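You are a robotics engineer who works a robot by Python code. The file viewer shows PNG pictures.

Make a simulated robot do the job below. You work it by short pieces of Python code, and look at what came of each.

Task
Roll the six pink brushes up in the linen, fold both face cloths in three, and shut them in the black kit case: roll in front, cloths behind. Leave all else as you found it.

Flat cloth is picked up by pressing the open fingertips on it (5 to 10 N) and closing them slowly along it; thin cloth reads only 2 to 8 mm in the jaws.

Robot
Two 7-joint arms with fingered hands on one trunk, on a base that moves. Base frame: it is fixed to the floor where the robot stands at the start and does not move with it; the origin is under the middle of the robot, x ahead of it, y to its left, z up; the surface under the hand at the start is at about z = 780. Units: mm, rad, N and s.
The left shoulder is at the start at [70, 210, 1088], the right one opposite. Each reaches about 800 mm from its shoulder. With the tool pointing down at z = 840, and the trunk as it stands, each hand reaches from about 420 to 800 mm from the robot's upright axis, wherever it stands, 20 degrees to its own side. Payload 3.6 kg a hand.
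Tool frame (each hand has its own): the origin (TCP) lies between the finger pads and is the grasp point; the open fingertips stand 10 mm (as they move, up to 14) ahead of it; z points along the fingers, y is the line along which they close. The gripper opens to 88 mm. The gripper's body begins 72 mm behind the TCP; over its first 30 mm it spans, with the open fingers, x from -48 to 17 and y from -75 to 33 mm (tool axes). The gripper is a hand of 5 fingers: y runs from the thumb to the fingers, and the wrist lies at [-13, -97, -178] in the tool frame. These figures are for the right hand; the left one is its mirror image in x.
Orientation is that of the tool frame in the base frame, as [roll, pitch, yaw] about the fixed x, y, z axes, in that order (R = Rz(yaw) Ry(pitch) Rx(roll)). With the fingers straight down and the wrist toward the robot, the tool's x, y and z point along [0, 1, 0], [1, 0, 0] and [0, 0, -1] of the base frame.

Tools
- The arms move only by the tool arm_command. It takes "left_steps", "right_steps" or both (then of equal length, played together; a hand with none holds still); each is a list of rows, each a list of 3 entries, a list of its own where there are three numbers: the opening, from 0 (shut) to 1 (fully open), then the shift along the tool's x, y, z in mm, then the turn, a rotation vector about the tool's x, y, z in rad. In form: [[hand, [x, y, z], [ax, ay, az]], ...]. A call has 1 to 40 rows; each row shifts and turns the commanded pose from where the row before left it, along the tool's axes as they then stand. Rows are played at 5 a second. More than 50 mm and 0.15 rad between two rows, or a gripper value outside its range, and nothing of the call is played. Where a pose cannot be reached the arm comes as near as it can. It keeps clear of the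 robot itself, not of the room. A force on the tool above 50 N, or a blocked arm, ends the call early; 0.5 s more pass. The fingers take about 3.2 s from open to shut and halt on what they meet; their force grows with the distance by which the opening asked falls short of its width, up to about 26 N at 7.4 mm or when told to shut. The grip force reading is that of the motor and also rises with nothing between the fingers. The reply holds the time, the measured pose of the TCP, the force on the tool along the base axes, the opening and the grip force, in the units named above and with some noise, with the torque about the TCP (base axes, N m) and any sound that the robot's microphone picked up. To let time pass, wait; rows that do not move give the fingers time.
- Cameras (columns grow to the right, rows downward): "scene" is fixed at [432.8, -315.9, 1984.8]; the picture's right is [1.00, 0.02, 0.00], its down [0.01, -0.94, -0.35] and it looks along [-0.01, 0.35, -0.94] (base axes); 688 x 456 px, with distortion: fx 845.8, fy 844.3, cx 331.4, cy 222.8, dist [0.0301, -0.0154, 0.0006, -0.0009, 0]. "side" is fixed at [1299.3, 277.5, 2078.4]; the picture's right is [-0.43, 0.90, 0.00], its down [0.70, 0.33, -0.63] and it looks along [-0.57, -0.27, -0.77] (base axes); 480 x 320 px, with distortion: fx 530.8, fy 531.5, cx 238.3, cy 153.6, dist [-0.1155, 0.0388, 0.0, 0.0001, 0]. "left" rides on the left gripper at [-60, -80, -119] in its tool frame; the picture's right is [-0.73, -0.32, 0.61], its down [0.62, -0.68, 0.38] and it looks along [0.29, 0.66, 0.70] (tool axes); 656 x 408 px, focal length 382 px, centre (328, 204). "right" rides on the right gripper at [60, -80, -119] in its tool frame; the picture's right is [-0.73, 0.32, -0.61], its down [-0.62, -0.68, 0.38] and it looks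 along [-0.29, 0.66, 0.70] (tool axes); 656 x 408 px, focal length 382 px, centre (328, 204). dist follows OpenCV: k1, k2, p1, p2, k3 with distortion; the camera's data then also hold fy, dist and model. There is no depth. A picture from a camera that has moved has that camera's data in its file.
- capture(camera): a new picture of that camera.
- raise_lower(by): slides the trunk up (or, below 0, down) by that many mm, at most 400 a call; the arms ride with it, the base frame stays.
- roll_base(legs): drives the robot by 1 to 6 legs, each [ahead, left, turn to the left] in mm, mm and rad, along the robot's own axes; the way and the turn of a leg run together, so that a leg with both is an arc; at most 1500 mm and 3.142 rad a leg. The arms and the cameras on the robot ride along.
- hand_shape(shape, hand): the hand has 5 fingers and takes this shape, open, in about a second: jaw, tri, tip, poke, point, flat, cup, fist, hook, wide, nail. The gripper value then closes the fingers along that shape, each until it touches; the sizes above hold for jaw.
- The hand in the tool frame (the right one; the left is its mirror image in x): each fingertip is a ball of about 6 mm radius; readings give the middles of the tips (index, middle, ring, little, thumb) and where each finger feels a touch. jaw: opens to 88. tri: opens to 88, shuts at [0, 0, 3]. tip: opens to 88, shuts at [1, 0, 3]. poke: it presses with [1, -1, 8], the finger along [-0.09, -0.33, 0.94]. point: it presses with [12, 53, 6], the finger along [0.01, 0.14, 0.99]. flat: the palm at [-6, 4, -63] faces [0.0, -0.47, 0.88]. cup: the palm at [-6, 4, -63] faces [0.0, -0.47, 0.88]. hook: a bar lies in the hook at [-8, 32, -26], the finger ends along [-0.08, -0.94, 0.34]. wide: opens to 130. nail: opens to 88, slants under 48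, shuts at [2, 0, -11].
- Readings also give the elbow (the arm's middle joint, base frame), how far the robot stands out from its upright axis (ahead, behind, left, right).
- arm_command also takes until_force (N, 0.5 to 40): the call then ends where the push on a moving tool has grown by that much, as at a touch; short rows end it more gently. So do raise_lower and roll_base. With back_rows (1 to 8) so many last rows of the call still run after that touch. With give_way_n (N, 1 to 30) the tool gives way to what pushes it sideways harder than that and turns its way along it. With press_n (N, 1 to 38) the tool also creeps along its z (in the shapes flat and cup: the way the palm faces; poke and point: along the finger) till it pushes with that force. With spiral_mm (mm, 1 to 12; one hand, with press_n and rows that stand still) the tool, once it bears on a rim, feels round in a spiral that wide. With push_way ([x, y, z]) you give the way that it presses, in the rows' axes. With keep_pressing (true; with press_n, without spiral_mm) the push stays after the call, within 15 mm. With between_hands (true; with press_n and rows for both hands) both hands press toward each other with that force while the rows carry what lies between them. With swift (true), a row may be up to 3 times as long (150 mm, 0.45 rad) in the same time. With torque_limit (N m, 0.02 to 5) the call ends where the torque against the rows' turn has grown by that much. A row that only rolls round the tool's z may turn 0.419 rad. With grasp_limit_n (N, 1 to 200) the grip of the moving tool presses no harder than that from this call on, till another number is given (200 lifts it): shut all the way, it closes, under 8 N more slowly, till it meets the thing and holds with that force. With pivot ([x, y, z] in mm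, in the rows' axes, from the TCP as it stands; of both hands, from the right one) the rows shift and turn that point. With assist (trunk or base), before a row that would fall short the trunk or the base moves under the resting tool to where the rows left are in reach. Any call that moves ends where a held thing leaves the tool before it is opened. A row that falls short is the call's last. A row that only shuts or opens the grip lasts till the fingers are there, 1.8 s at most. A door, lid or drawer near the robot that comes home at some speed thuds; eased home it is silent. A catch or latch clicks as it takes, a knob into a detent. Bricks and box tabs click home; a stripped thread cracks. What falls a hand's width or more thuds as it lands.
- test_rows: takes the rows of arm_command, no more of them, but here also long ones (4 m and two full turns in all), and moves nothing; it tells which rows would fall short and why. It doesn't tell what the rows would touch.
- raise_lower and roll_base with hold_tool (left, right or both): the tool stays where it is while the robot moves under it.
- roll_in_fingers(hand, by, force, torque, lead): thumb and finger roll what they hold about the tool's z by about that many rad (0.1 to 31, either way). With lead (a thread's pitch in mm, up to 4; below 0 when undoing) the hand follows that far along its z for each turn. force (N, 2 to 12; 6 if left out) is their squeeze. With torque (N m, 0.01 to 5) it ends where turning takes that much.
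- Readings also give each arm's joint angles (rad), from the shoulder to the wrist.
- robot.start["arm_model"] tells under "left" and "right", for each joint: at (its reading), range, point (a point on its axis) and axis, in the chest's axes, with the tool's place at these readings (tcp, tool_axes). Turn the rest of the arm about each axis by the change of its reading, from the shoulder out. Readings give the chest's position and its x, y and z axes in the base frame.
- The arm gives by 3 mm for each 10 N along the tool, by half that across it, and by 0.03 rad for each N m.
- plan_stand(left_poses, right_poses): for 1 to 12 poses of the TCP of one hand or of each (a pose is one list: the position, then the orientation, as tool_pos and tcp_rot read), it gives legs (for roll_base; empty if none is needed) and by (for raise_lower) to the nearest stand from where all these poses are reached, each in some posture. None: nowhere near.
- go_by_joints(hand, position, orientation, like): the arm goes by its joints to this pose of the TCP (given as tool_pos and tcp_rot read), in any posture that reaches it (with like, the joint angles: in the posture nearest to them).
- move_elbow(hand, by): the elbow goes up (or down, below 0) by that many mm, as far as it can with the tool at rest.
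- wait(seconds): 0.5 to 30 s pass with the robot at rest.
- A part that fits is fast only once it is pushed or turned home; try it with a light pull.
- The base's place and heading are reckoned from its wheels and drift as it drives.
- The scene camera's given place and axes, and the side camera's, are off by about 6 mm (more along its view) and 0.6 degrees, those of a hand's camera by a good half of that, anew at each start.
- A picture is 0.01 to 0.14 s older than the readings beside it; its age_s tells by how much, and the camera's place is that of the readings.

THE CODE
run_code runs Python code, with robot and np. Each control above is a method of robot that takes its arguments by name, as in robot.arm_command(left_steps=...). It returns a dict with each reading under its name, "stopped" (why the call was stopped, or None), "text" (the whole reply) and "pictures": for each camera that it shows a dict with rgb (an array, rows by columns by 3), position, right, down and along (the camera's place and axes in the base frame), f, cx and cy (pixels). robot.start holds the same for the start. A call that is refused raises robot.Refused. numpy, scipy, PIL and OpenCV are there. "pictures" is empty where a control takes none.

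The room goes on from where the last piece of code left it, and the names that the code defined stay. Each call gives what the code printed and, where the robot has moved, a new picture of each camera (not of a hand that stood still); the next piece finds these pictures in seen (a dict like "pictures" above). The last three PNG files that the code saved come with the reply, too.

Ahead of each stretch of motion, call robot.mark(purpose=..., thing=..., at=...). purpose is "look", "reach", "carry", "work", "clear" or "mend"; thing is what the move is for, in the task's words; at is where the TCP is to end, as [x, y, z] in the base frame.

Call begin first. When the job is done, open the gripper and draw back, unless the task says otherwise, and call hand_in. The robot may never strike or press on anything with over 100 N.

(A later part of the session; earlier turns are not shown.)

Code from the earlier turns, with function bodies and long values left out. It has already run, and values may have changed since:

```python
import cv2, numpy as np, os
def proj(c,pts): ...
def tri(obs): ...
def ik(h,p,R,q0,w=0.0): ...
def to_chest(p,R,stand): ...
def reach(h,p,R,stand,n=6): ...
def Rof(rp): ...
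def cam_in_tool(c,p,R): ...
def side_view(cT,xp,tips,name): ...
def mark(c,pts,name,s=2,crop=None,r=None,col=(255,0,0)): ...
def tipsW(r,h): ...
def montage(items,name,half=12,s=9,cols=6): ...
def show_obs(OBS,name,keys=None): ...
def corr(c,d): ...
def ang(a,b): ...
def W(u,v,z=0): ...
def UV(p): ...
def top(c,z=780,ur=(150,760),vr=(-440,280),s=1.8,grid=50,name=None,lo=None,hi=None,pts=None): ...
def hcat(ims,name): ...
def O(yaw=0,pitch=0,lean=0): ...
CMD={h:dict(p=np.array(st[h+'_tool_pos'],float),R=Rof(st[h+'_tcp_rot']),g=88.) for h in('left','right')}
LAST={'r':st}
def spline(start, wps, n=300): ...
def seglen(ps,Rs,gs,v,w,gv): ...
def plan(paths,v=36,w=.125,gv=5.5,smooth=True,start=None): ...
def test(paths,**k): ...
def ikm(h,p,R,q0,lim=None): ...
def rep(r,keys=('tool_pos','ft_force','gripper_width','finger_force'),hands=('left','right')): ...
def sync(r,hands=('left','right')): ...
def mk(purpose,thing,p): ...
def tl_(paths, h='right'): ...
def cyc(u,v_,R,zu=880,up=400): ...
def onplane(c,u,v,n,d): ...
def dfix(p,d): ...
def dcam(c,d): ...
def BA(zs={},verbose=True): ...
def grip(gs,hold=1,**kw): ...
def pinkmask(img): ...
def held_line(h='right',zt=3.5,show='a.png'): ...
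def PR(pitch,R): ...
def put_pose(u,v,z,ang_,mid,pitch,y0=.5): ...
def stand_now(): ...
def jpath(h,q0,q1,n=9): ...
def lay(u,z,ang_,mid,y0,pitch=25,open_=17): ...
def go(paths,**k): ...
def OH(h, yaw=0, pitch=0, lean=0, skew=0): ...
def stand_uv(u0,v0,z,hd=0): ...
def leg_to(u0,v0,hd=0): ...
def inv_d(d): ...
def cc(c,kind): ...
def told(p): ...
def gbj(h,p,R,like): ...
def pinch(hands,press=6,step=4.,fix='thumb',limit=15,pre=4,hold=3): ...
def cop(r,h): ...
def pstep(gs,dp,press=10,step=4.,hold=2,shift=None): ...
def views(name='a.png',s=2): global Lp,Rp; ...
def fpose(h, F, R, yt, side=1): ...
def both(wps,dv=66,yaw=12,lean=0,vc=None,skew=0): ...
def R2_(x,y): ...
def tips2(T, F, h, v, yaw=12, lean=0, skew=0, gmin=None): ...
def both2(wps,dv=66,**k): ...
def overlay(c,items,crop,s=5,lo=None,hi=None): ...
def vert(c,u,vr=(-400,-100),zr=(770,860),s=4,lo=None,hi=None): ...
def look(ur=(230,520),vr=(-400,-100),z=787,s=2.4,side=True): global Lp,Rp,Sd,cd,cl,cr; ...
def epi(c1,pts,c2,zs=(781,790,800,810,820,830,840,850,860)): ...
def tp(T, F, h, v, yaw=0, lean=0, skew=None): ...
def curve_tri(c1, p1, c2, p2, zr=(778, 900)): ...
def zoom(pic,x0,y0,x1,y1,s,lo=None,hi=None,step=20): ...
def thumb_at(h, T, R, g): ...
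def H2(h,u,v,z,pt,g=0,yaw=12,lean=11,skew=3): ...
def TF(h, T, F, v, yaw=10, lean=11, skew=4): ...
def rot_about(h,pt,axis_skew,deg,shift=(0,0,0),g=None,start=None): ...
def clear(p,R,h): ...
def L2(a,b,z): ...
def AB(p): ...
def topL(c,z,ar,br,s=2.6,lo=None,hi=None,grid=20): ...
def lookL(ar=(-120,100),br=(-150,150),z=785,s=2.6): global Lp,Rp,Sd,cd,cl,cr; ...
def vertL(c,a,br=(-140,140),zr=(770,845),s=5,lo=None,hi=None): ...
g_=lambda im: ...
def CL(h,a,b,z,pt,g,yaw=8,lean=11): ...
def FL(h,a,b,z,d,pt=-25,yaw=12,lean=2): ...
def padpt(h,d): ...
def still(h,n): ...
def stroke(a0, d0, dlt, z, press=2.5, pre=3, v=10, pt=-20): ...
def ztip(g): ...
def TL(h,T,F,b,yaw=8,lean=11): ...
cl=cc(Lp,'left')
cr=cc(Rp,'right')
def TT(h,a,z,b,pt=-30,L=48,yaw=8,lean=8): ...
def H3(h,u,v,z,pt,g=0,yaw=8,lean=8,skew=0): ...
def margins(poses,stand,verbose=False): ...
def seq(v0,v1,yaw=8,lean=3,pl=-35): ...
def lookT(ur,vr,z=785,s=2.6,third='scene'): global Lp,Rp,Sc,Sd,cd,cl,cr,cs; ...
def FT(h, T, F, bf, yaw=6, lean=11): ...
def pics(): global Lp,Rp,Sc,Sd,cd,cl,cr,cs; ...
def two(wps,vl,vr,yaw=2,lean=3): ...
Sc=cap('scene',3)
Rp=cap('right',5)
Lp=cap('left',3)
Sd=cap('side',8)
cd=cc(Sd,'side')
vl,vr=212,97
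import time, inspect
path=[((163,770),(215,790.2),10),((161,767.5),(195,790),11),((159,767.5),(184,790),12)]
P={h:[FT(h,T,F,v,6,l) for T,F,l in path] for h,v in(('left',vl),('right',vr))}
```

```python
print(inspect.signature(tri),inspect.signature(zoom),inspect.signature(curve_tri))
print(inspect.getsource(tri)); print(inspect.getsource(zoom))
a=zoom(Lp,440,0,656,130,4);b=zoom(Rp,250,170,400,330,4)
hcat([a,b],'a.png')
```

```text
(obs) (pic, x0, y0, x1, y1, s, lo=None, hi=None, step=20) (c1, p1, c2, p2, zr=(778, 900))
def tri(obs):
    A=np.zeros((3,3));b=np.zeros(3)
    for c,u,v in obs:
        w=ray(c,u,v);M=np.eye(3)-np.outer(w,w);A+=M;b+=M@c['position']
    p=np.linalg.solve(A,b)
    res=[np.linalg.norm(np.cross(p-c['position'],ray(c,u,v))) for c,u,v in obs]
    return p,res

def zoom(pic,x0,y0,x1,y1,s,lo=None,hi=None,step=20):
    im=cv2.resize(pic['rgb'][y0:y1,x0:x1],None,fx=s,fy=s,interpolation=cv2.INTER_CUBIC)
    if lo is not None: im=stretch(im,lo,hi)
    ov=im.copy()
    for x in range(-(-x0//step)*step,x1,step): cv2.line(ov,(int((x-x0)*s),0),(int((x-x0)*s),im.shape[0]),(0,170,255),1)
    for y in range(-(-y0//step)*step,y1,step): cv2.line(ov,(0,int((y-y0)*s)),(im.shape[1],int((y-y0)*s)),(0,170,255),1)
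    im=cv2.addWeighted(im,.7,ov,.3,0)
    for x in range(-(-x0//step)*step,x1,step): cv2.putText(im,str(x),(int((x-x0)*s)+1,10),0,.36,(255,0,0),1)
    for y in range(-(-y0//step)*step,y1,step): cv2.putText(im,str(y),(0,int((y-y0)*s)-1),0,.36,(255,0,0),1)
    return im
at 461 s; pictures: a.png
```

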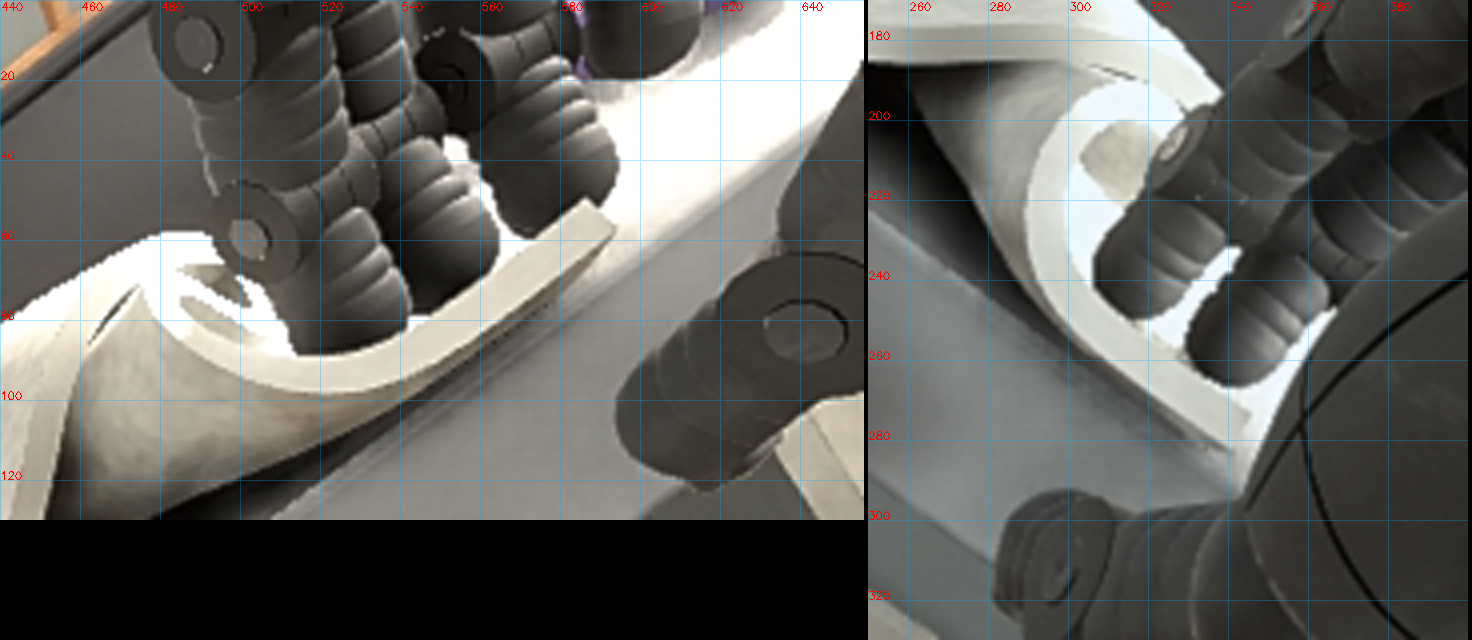

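```python
for a_,b_ in [((586,49.5),(345.5,273)),((594,57.5),(340,282))]:
    p,res=tri([(cl,*a_),(cr,*b_)]);print(AB(p),np.round(res,1))
for t in tipsW(LAST['r'],'right'): print(AB(t),proj(cl,t[None]).round(0),proj(cr,t[None]).round(0))
```

```text
[169.5  85.2 790. ] [0.5 0.5]
[168.7  84.8 785.7] [0.5 0.5]
[183.4 100.7 790.5] [[534.  81.]] [[318. 241.]]
[187.5  86.9 789.2] [[557.  66.]] [[341. 259.]]
[186.6  73.1 789.5] [[584.  45.]] [[365. 277.]]
[185.3  58.7 796.9] [[605.   8.]] [[400. 284.]]
[159.1  92.6 767.5] [[621. 106.]] [[296. 314.]]
at 461 s; pictures: none, as the robot has not moved
```

```python
PL=[FT('left',T,F,vl,6,12) for T,F in [((161,768.5),(181.5,789.7)),((167.5,777),(180.5,790))]]
PR_=[FT('right',T,F,vr-1,6,12) for T,F in [((162,768.5),(181,789.5)),((168,776.5),(179.8,790))]]
P={'left':PL+[(PL[-1][0],PL[-1][1],0)],'right':PR_+[(PR_[-1][0],PR_[-1][1],0)]}
mk('reach','white face cloth',P['left'][-1][0])
r=go(P,v=8,hold=3,grasp_limit_n=12)
lookT((120,440),(-20,290),z=785,s=2.4)
print([l for l in r['text'].split('\n') if 'touch' in l])
```

```text
rows 8 t 463.5 stopped: None
  left uvz [171.39 213.38 786.5 ] ypl [ -8.17 -44.68  -6.13] F [ 0.11 -0.08  3.8 ] w 3.7 grip 11.7 {}
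  right uvz [172.03  94.02 785.2 ] ypl [  8.99 -48.62   5.2 ] F [-0.67 -3.74  0.7 ] w 4.6 grip 11.4 {}
left [[177.4, 208.2, 790.1], [182.1, 221.0, 790.3], [178.1, 236.6, 787.4], [168.3, 213.3, 782.2]]
right [[177.6, 101.2, 788.7], [182.1, 85.2, 788.7], [178.9, 71.7, 785.6], [169.8, 92.9, 781.2]]
[]
at 464 s; pictures: scene, right, left, side, a.png, b.png, c.png
```

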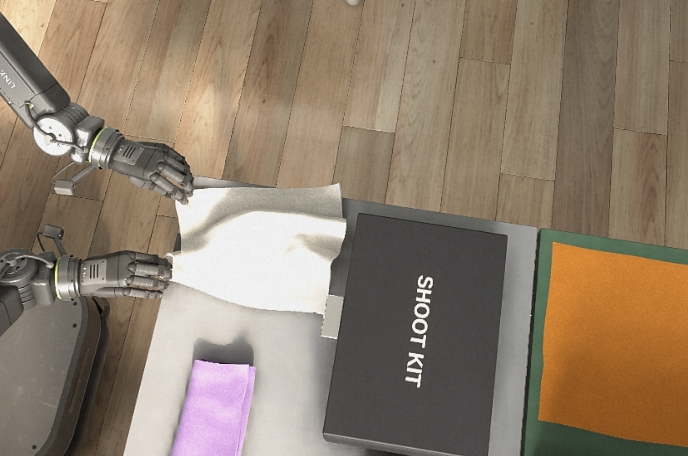

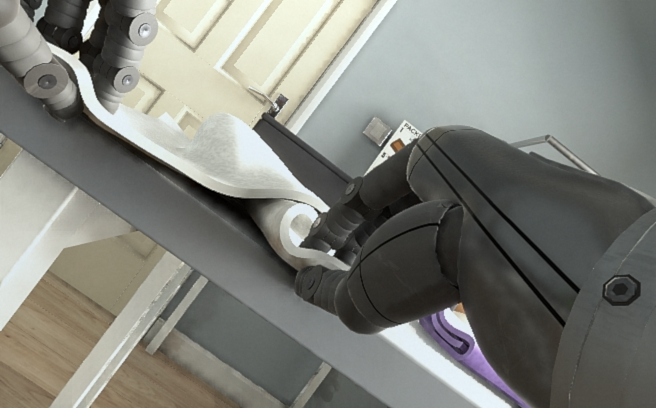

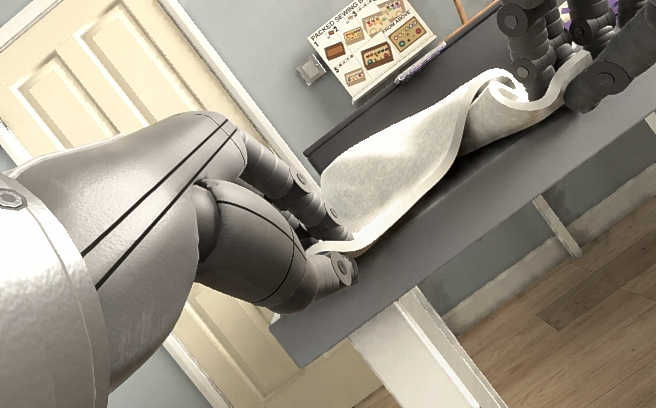

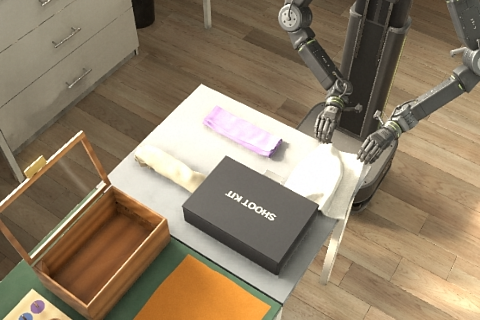

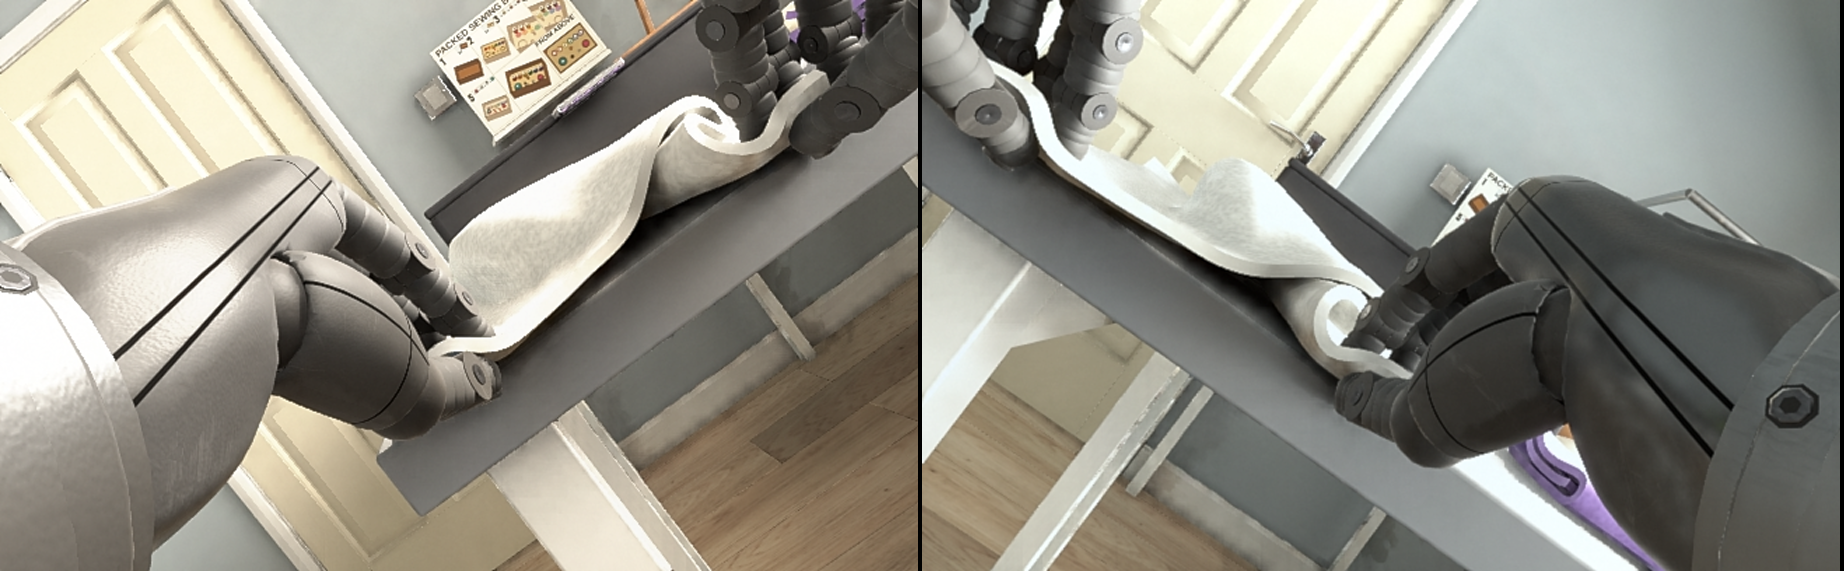

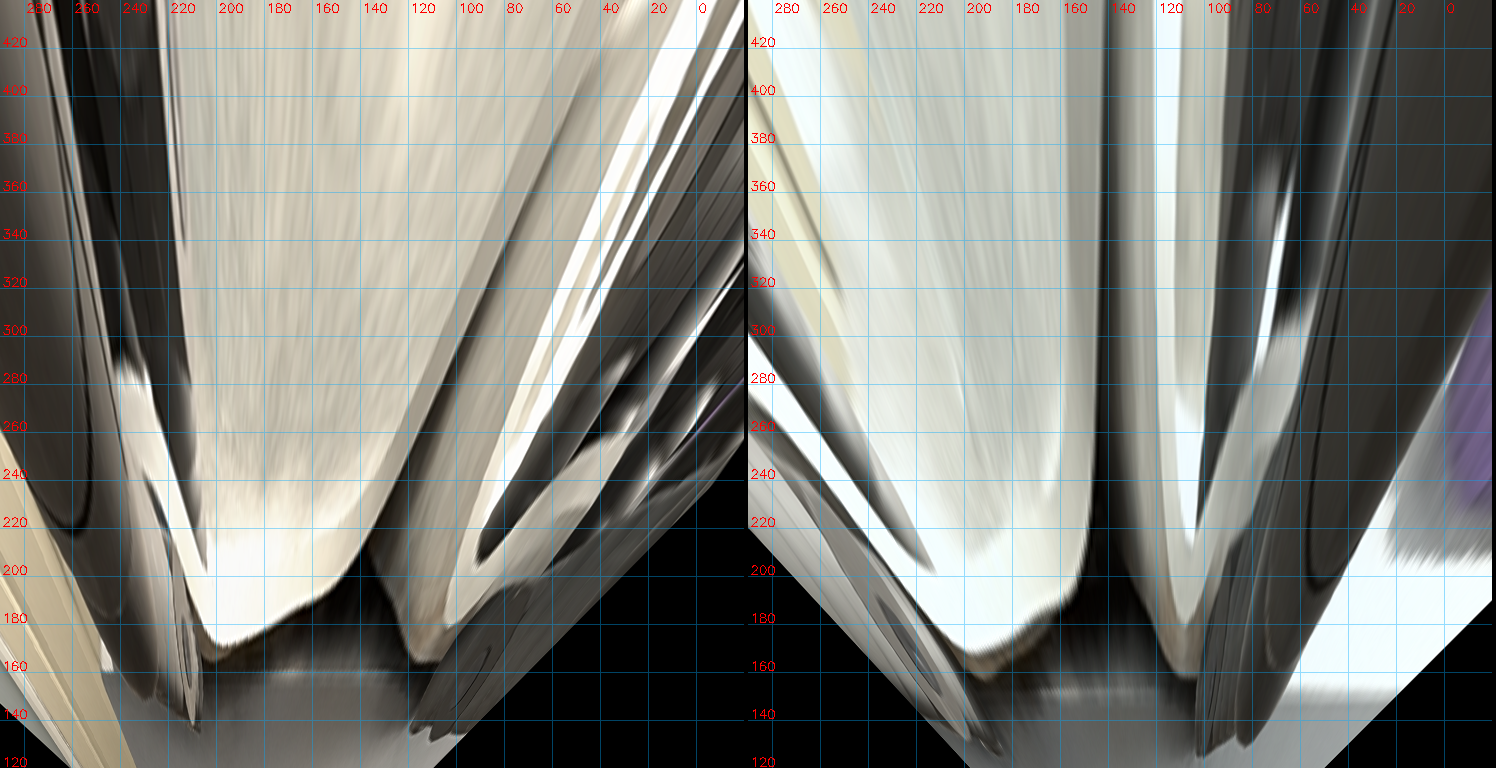

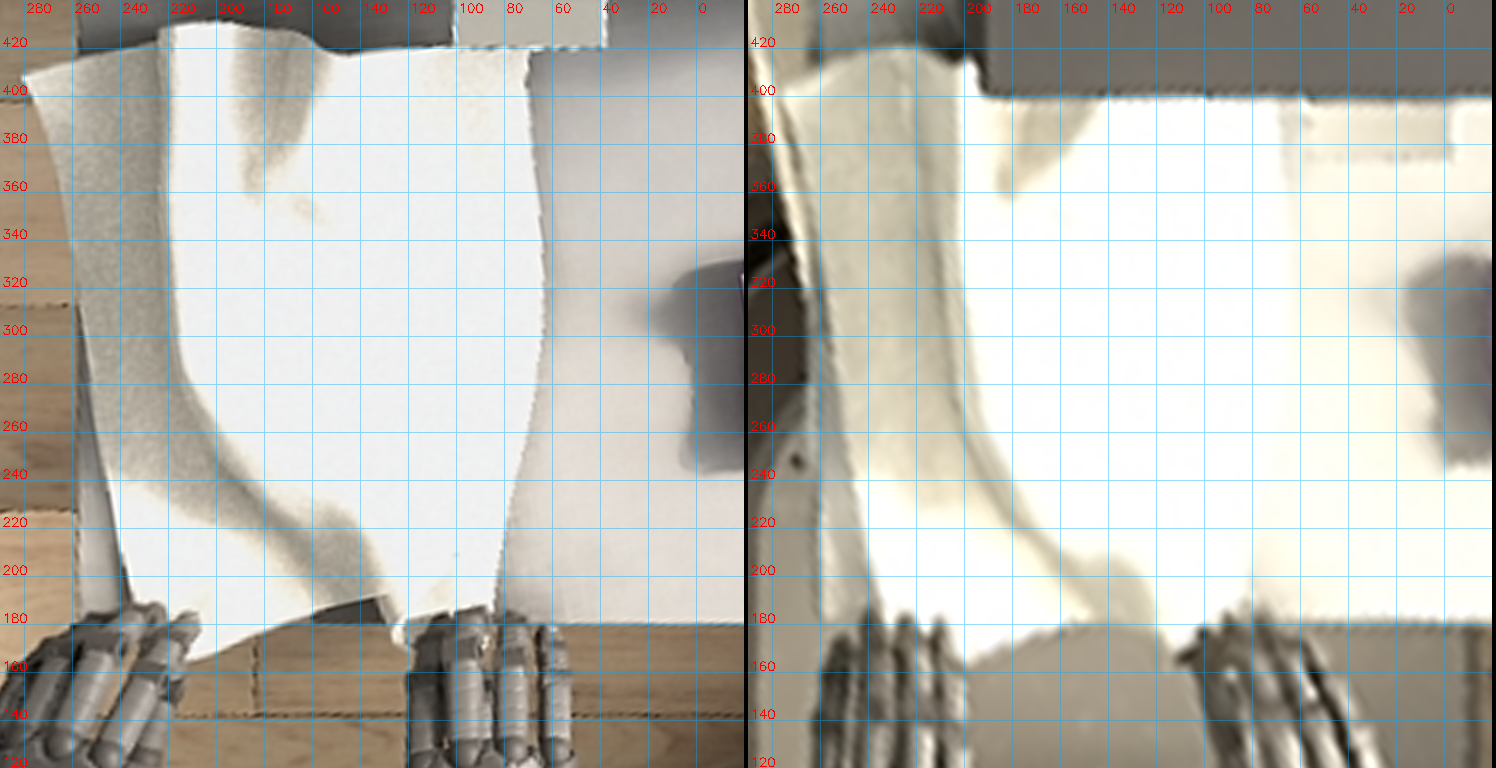

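```python
sync(LAST['r'])
for h in CMD: CMD[h]['g']=0
def two2(wps):
    P={'left':[],'right':[]}
    for u,z,pt,a,b,yaw,lean in wps:
        P['left'].append(H3('left',u,a,z,pt,0,yaw,lean));P['right'].append(H3('right',u,b,z,pt,0,yaw,lean))
    return P
P=two2([(172,810,-44,214,88,7,6),(185,880,-40,219,58,5,5),(180,970,-37,224,30,3,4),(146,1042,-35,226,20,2,3)])
print(test(P)[:300])
mk('carry','white face cloth',P['left'][-1][0])
r=go(P,v=[14,24,28,28])
pics()
hcat([vert(cd,150,(-60,300),(740,1100),2),vert(cl,150,(-60,300),(740,1100),2),vert(cr,150,(-60,300),(740,1100),2)],'b.png')
```

```text
every row is in reach
left fingertips at the last pose, as now bent (base frame): [[184.0, 197.0, 1042.0], [188.0, 210.0, 1043.0], [184.0, 226.0, 1042.0], [182.0, 238.0, 1050.0], [174.0, 204.0, 1037.0]]
right fingertips at the last pose, as now bent (base frame): [[157.0, 4.0, 1044.0], [155.0, -12.0
rows 12 t 466.6 stopped: None
  left uvz [ 146.46  226.31 1040.2 ] ypl [ -2.62 -35.09  -1.82] F [0.15 1.03 0.3 ] w 3.0 grip 12.0 {}
  right uvz [ 146.96   20.63 1041.2 ] ypl [  2.42 -34.92   1.68] F [-0.56 -3.11 -0.8 ] w 2.3 grip 12.4 {}
at 467 s; pictures: scene, right, left, side, a.png
```

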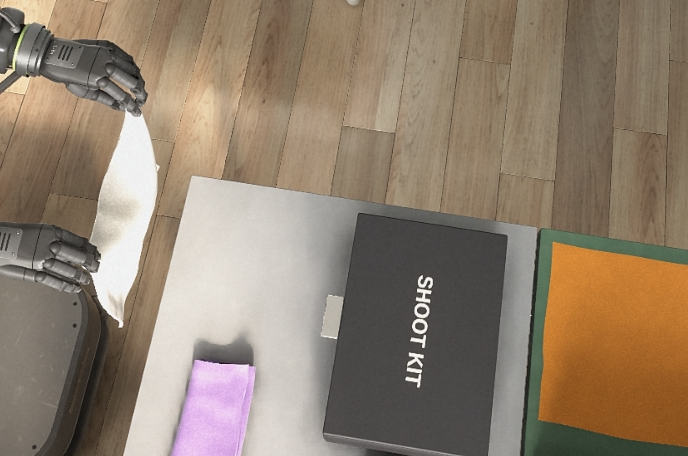

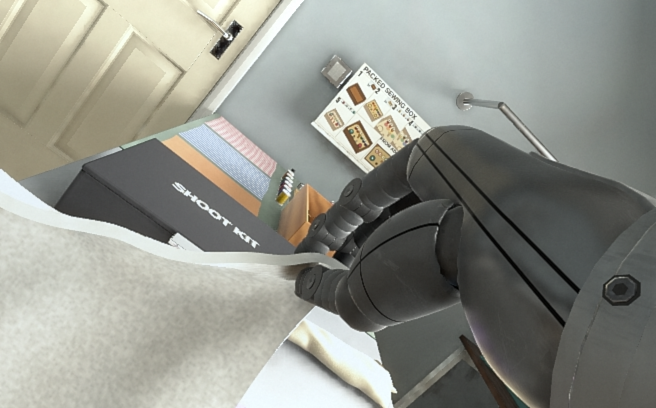

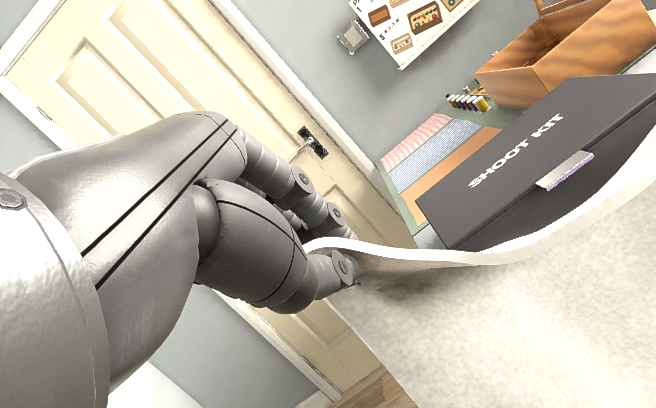

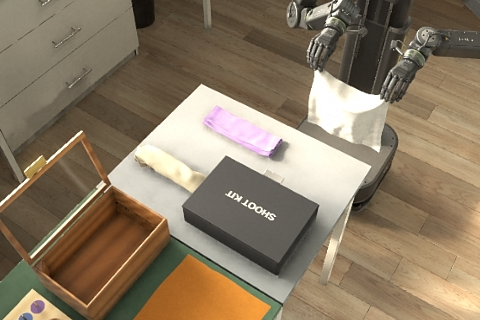

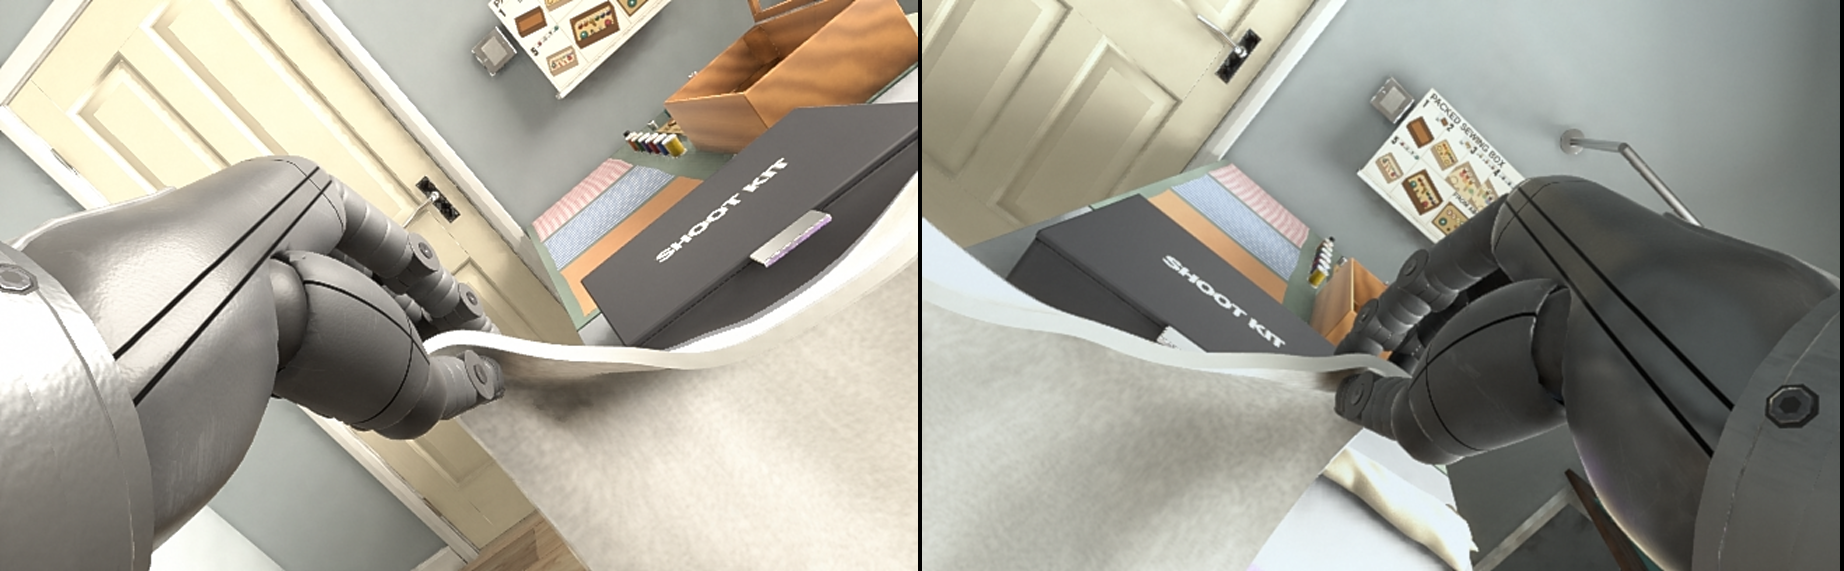

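```python
a=zoom(Sd,285,40,415,170,6,step=10);b=zoom(Sc,60,80,200,350,3,step=10)
hcat([a,b],'a.png')
hcat([vert(cd,150,(-60,300),(740,1100),2)],'b.png')
```

```text
at 467 s; pictures: a.png, b.png
```

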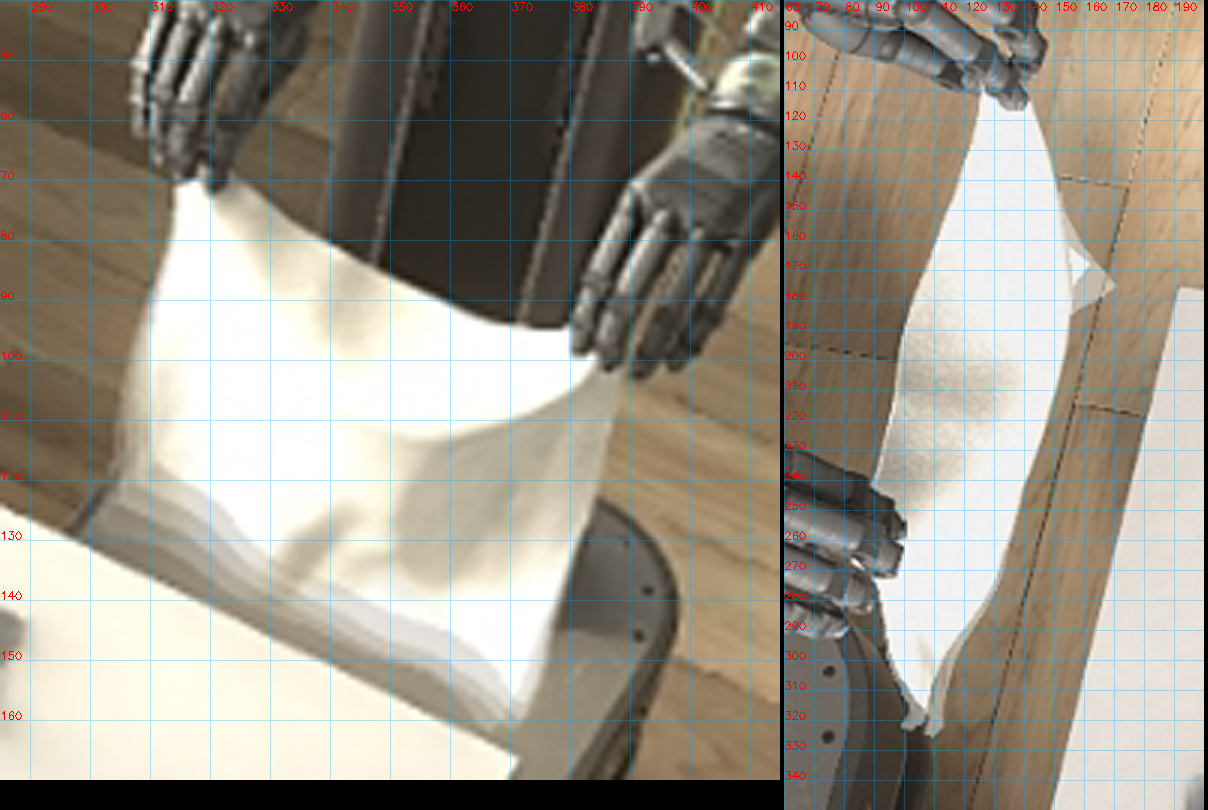

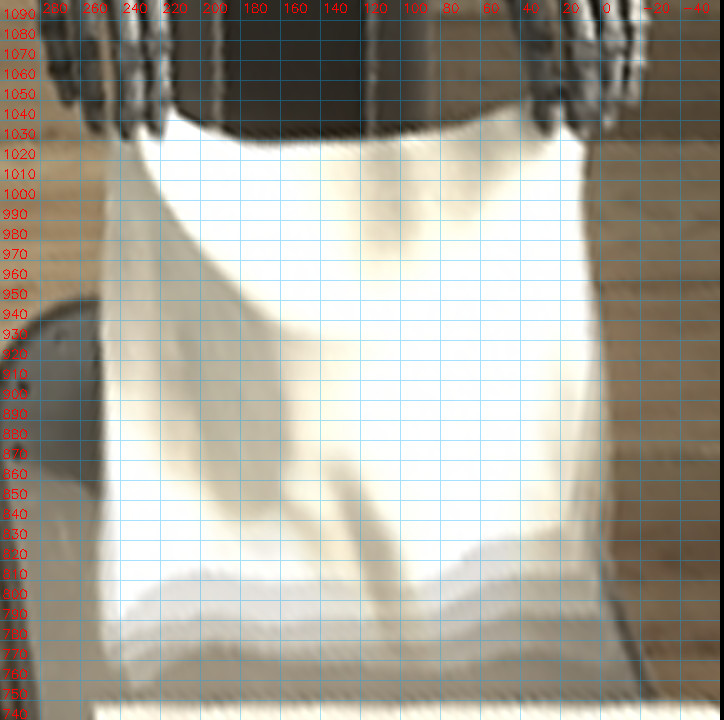

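```python
pics()
a=zoom(Sd,285,40,415,170,6,step=10);b=zoom(Sc,60,80,200,350,3,step=10)
hcat([a,b],'c.png')
hcat([vert(cd,150,(-60,300),(740,1100),2)],'b.png')
```

```text
at 472 s; pictures: a.png, c.png, b.png
```

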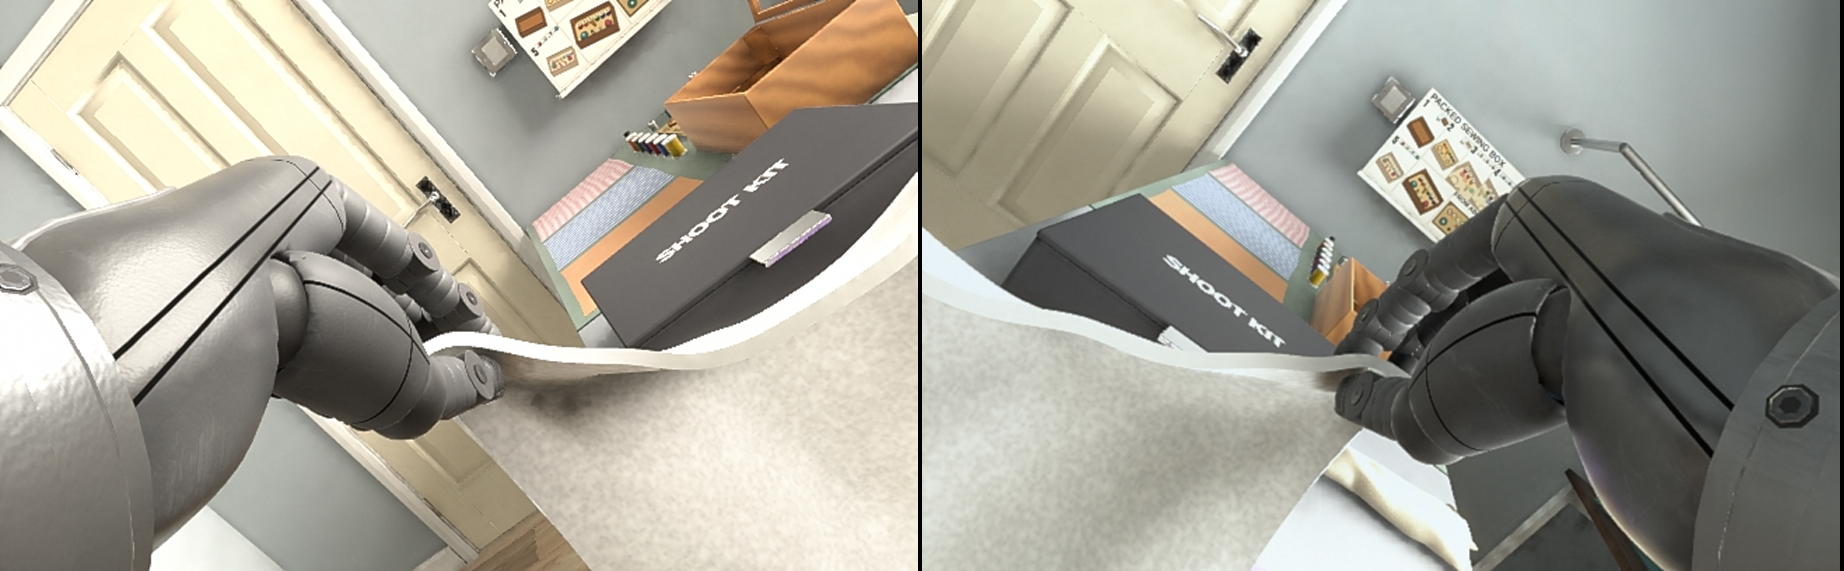

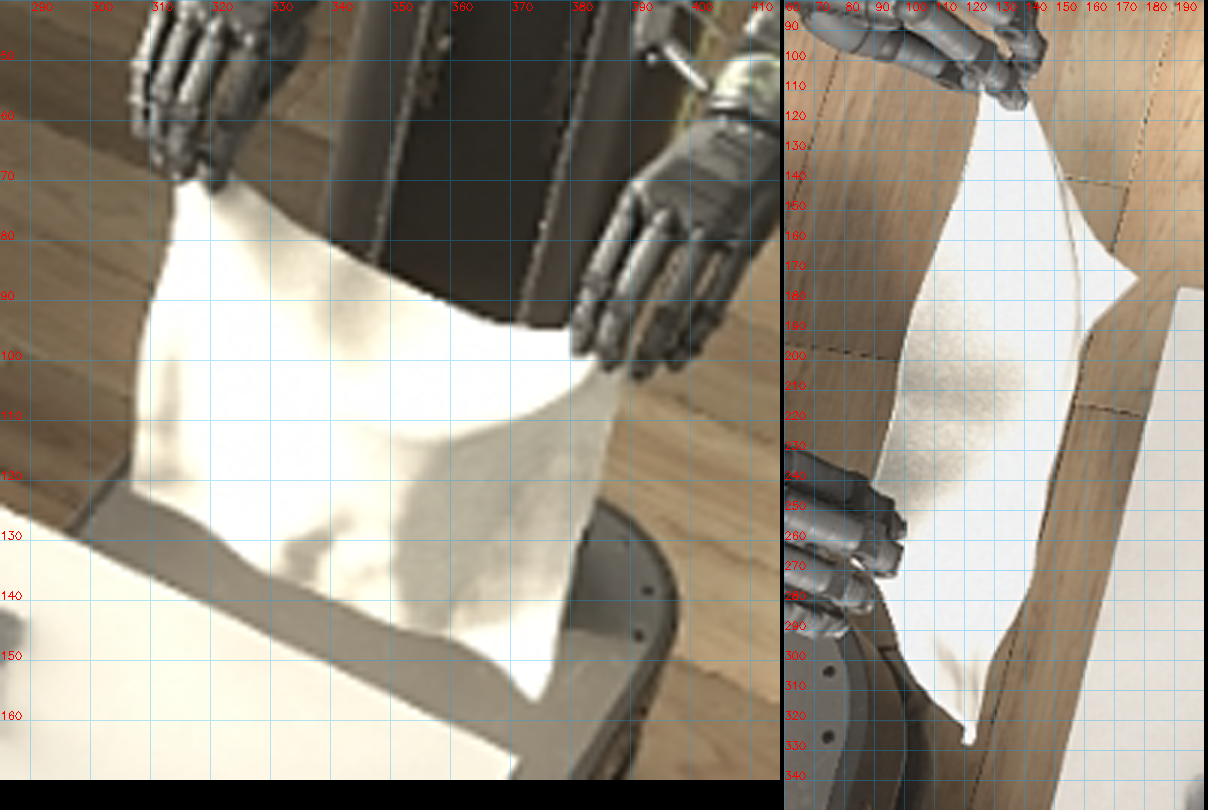

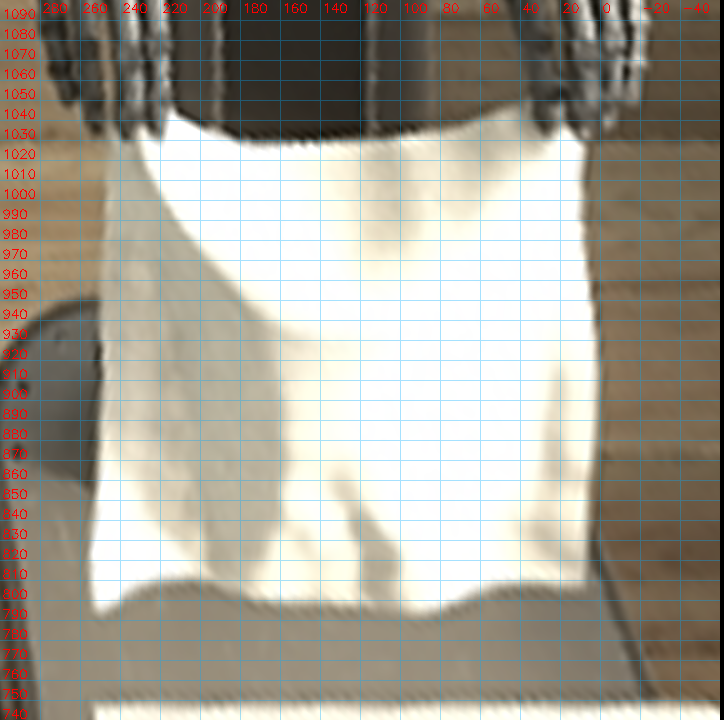

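```python
vl,vr=229,16
P=two([(145,1005,-35),(158,962,-33),(215,942,-28),(295,888,-22),(352,842,-18),(378,828,-18),(387,837,-26)],vl,vr)
print(test(P)[:400])
mk('carry','white face cloth',P['left'][-1][0])
r=go(P,v=22)
lookT((120,460),(-40,290),z=785,s=2.2)
```

```text
every row is in reach
left fingertips at the last pose, as now bent (base frame): [[421.0, 163.0, 836.0], [425.0, 178.0, 836.0], [423.0, 193.0, 836.0], [421.0, 205.0, 845.0], [412.0, 170.0, 833.0]]
right fingertips at the last pose, as now bent (base frame): [[394.0, -34.0, 836.0], [392.0, -50.0, 836.0], [384.0, -62.0, 836.0], [380.0, -75.0, 846.0], [382.0, -39.0, 834.0]]
rows 17 t 478.4 stopped: None
  left uvz [387.26 228.6  835.2 ] ypl [ -2.68 -25.98  -1.98] F [-0.45  0.34  0.1 ] w 3.0 grip 11.6 {}
  right uvz [386.6   16.99 836.1 ] ypl [  2.41 -25.8    1.97] F [ 0.26 -2.49 -0.7 ] w 2.3 grip 11.7 {}
left [[394.4, 221.7, 834.7], [394.7, 237.2, 836.0], [390.1, 252.2, 834.1], [382.9, 227.7, 832.7]]
right [[393.8, 23.2, 836.0], [394.4, 7.1, 836.5], [389.1, -5.1, 835.9], [382.4, 16.1, 832.8]]
at 478 s; pictures: scene, right, left, side, a.png, b.png, c.png
```

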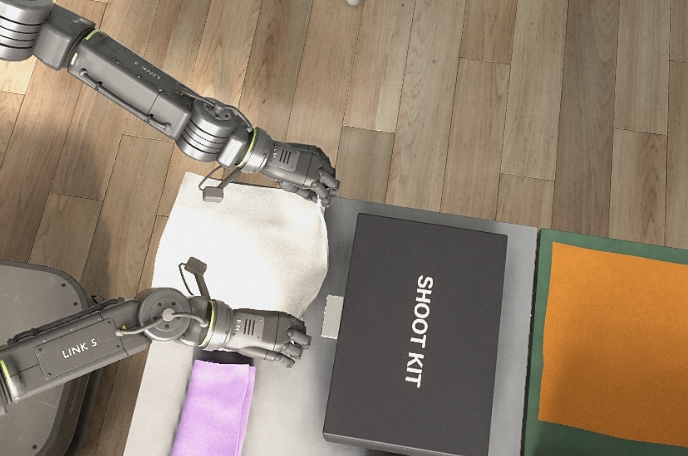

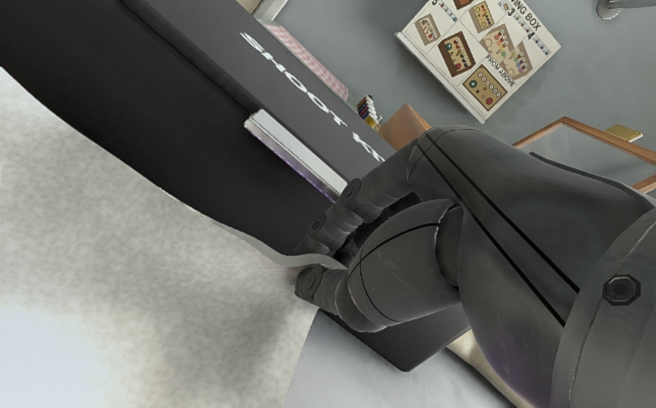

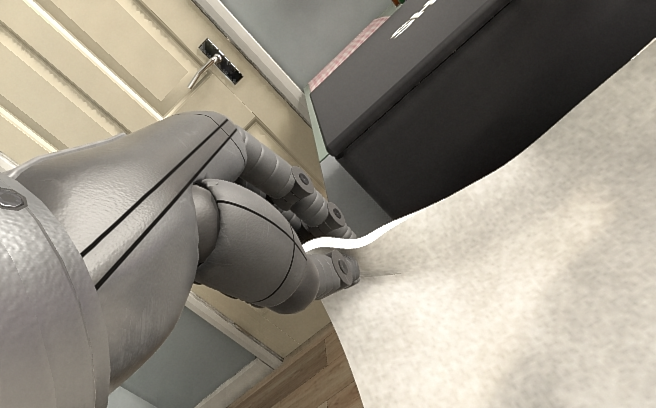

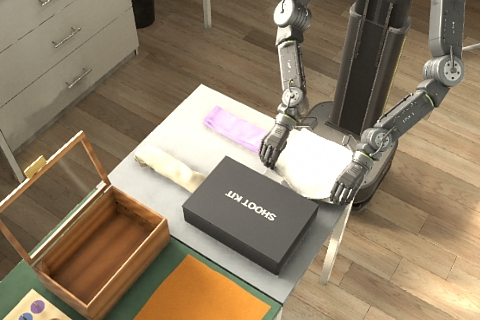

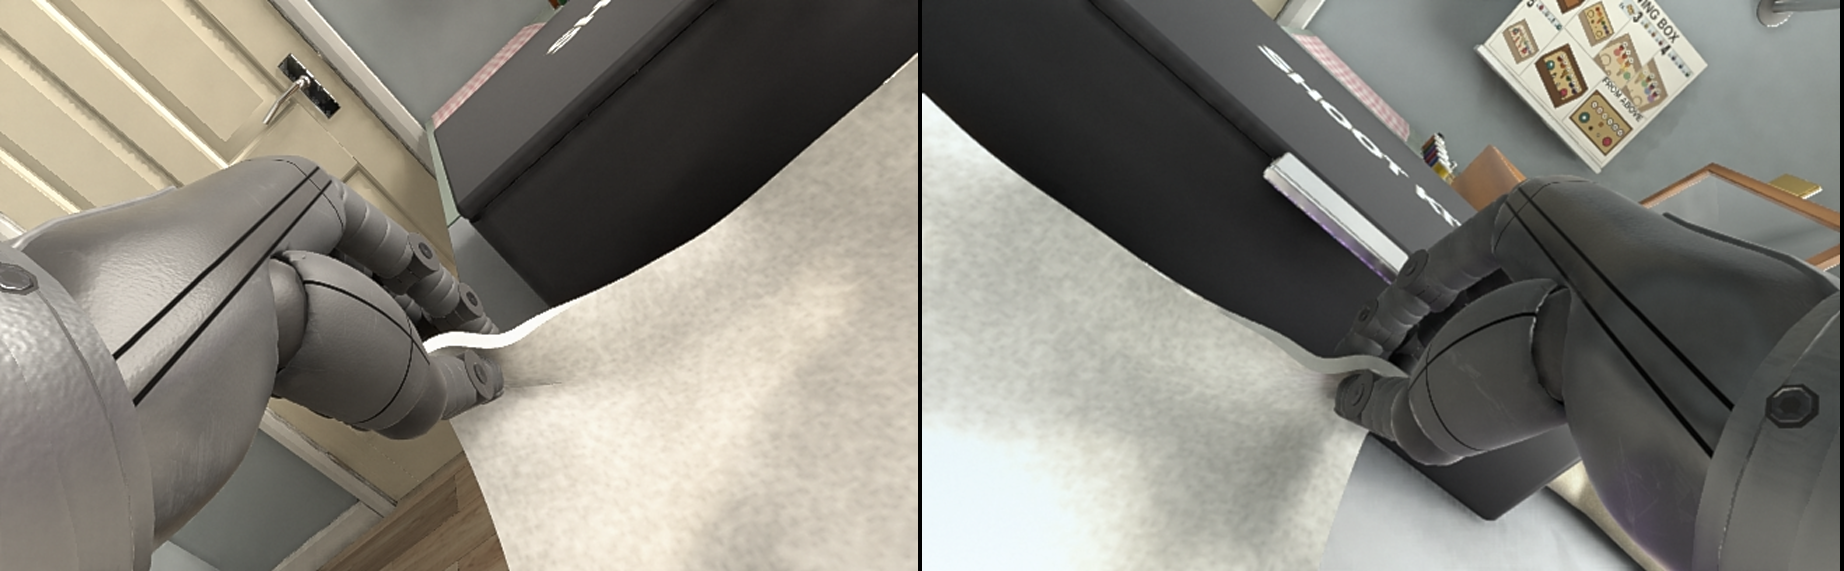

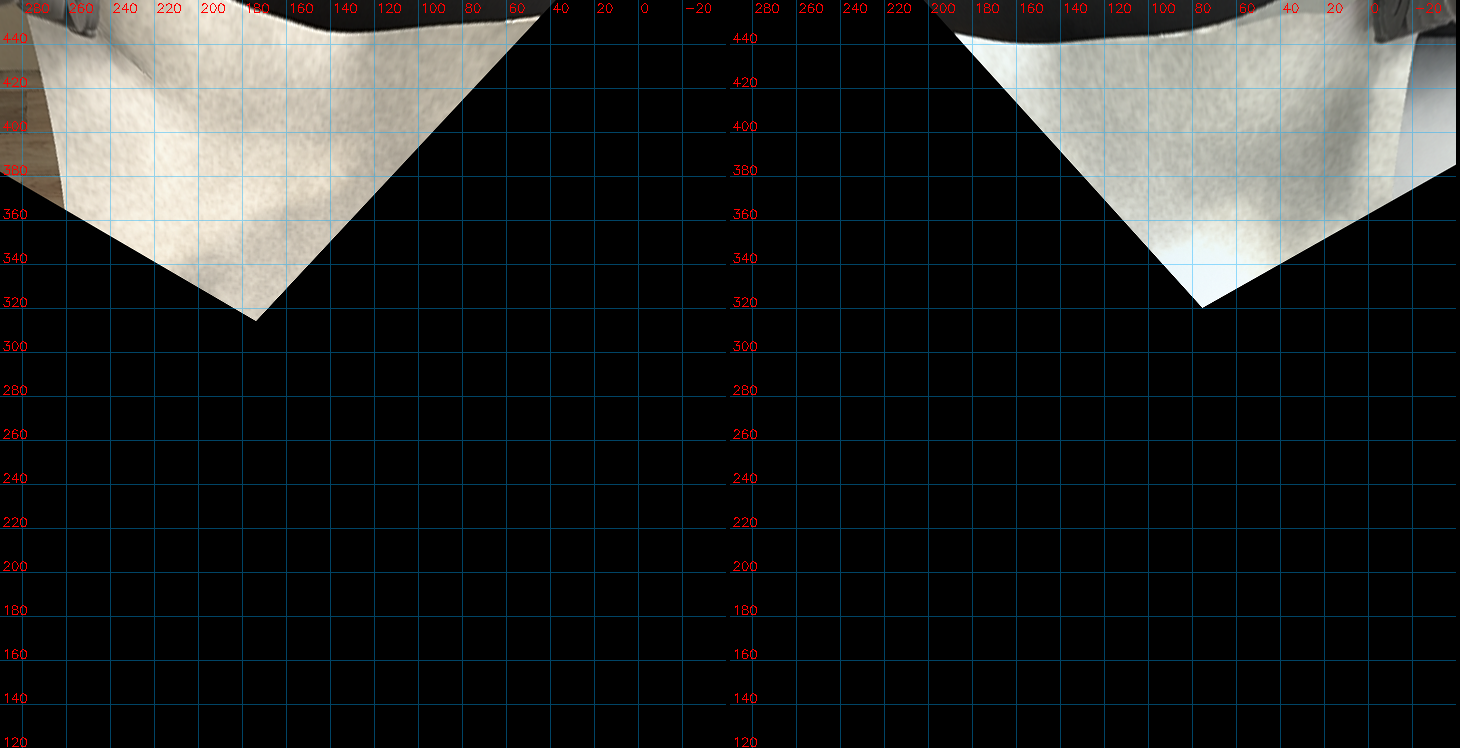

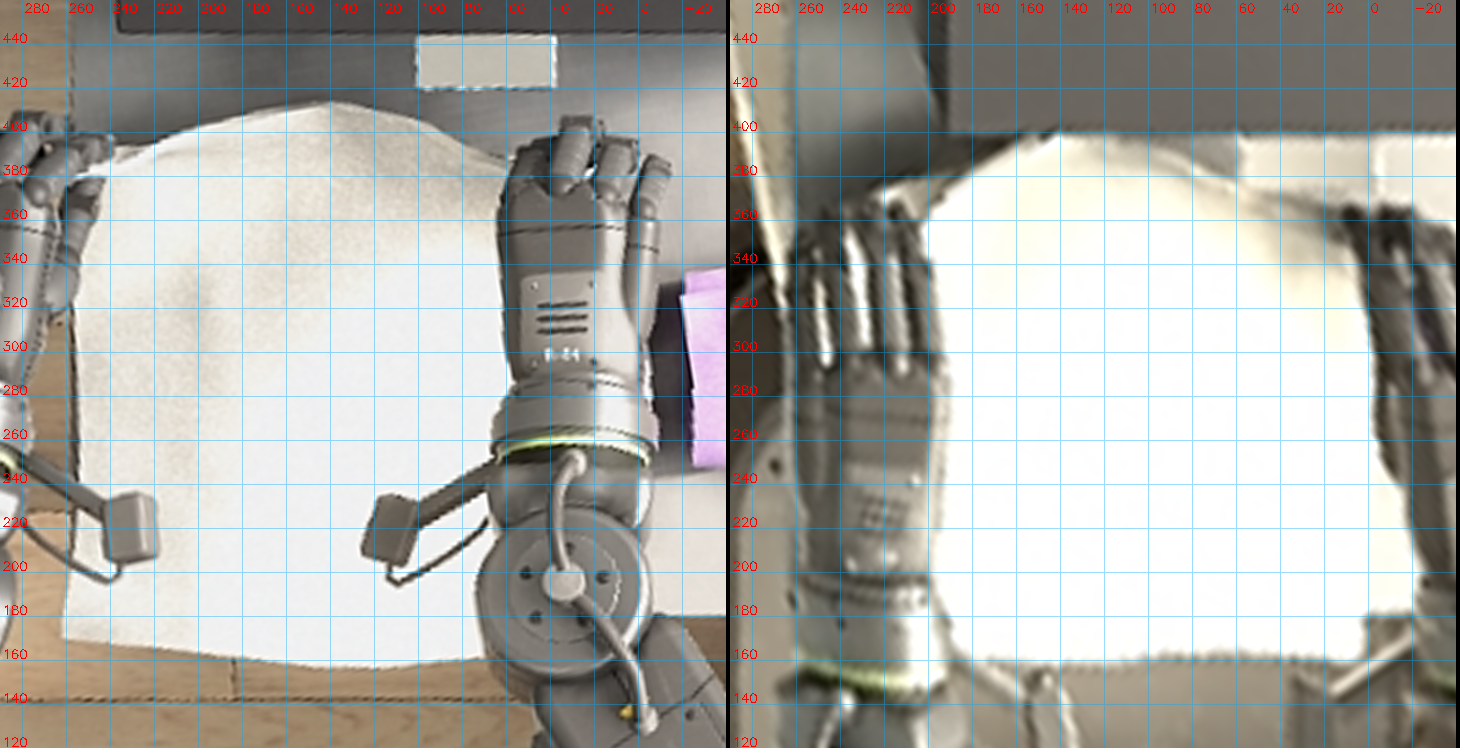

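```python
P=two([(350,848,-30),(318,838,-33),(295,815,-35),(275,805,-35),(265,801.5,-35)],vl,vr)
mk('work','white face cloth',P['left'][-1][0])
r=go(P,v=16)
lookT((120,460),(-40,290),z=790,s=2.2)
```

```text
rows 9 t 481.5 stopped: None
  left uvz [265.63 228.94 800.2 ] ypl [ -3.11 -34.98  -1.26] F [0.62 0.6  0.7 ] w 2.8 grip 12.0 {}
  right uvz [264.47  16.65 801.5 ] ypl [  2.43 -34.8    1.67] F [-0.66 -2.42 -1.3 ] w 2.3 grip 12.0 {}
left [[272.8, 222.1, 800.8], [274.0, 236.9, 801.8], [268.6, 252.6, 799.7], [261.7, 228.0, 797.0]]
right [[271.6, 22.9, 802.6], [272.1, 6.7, 803.1], [266.9, -5.5, 801.6], [262.0, 16.7, 799.2]]
at 481 s; pictures: scene, right, left, side, a.png, b.png, c.png
```

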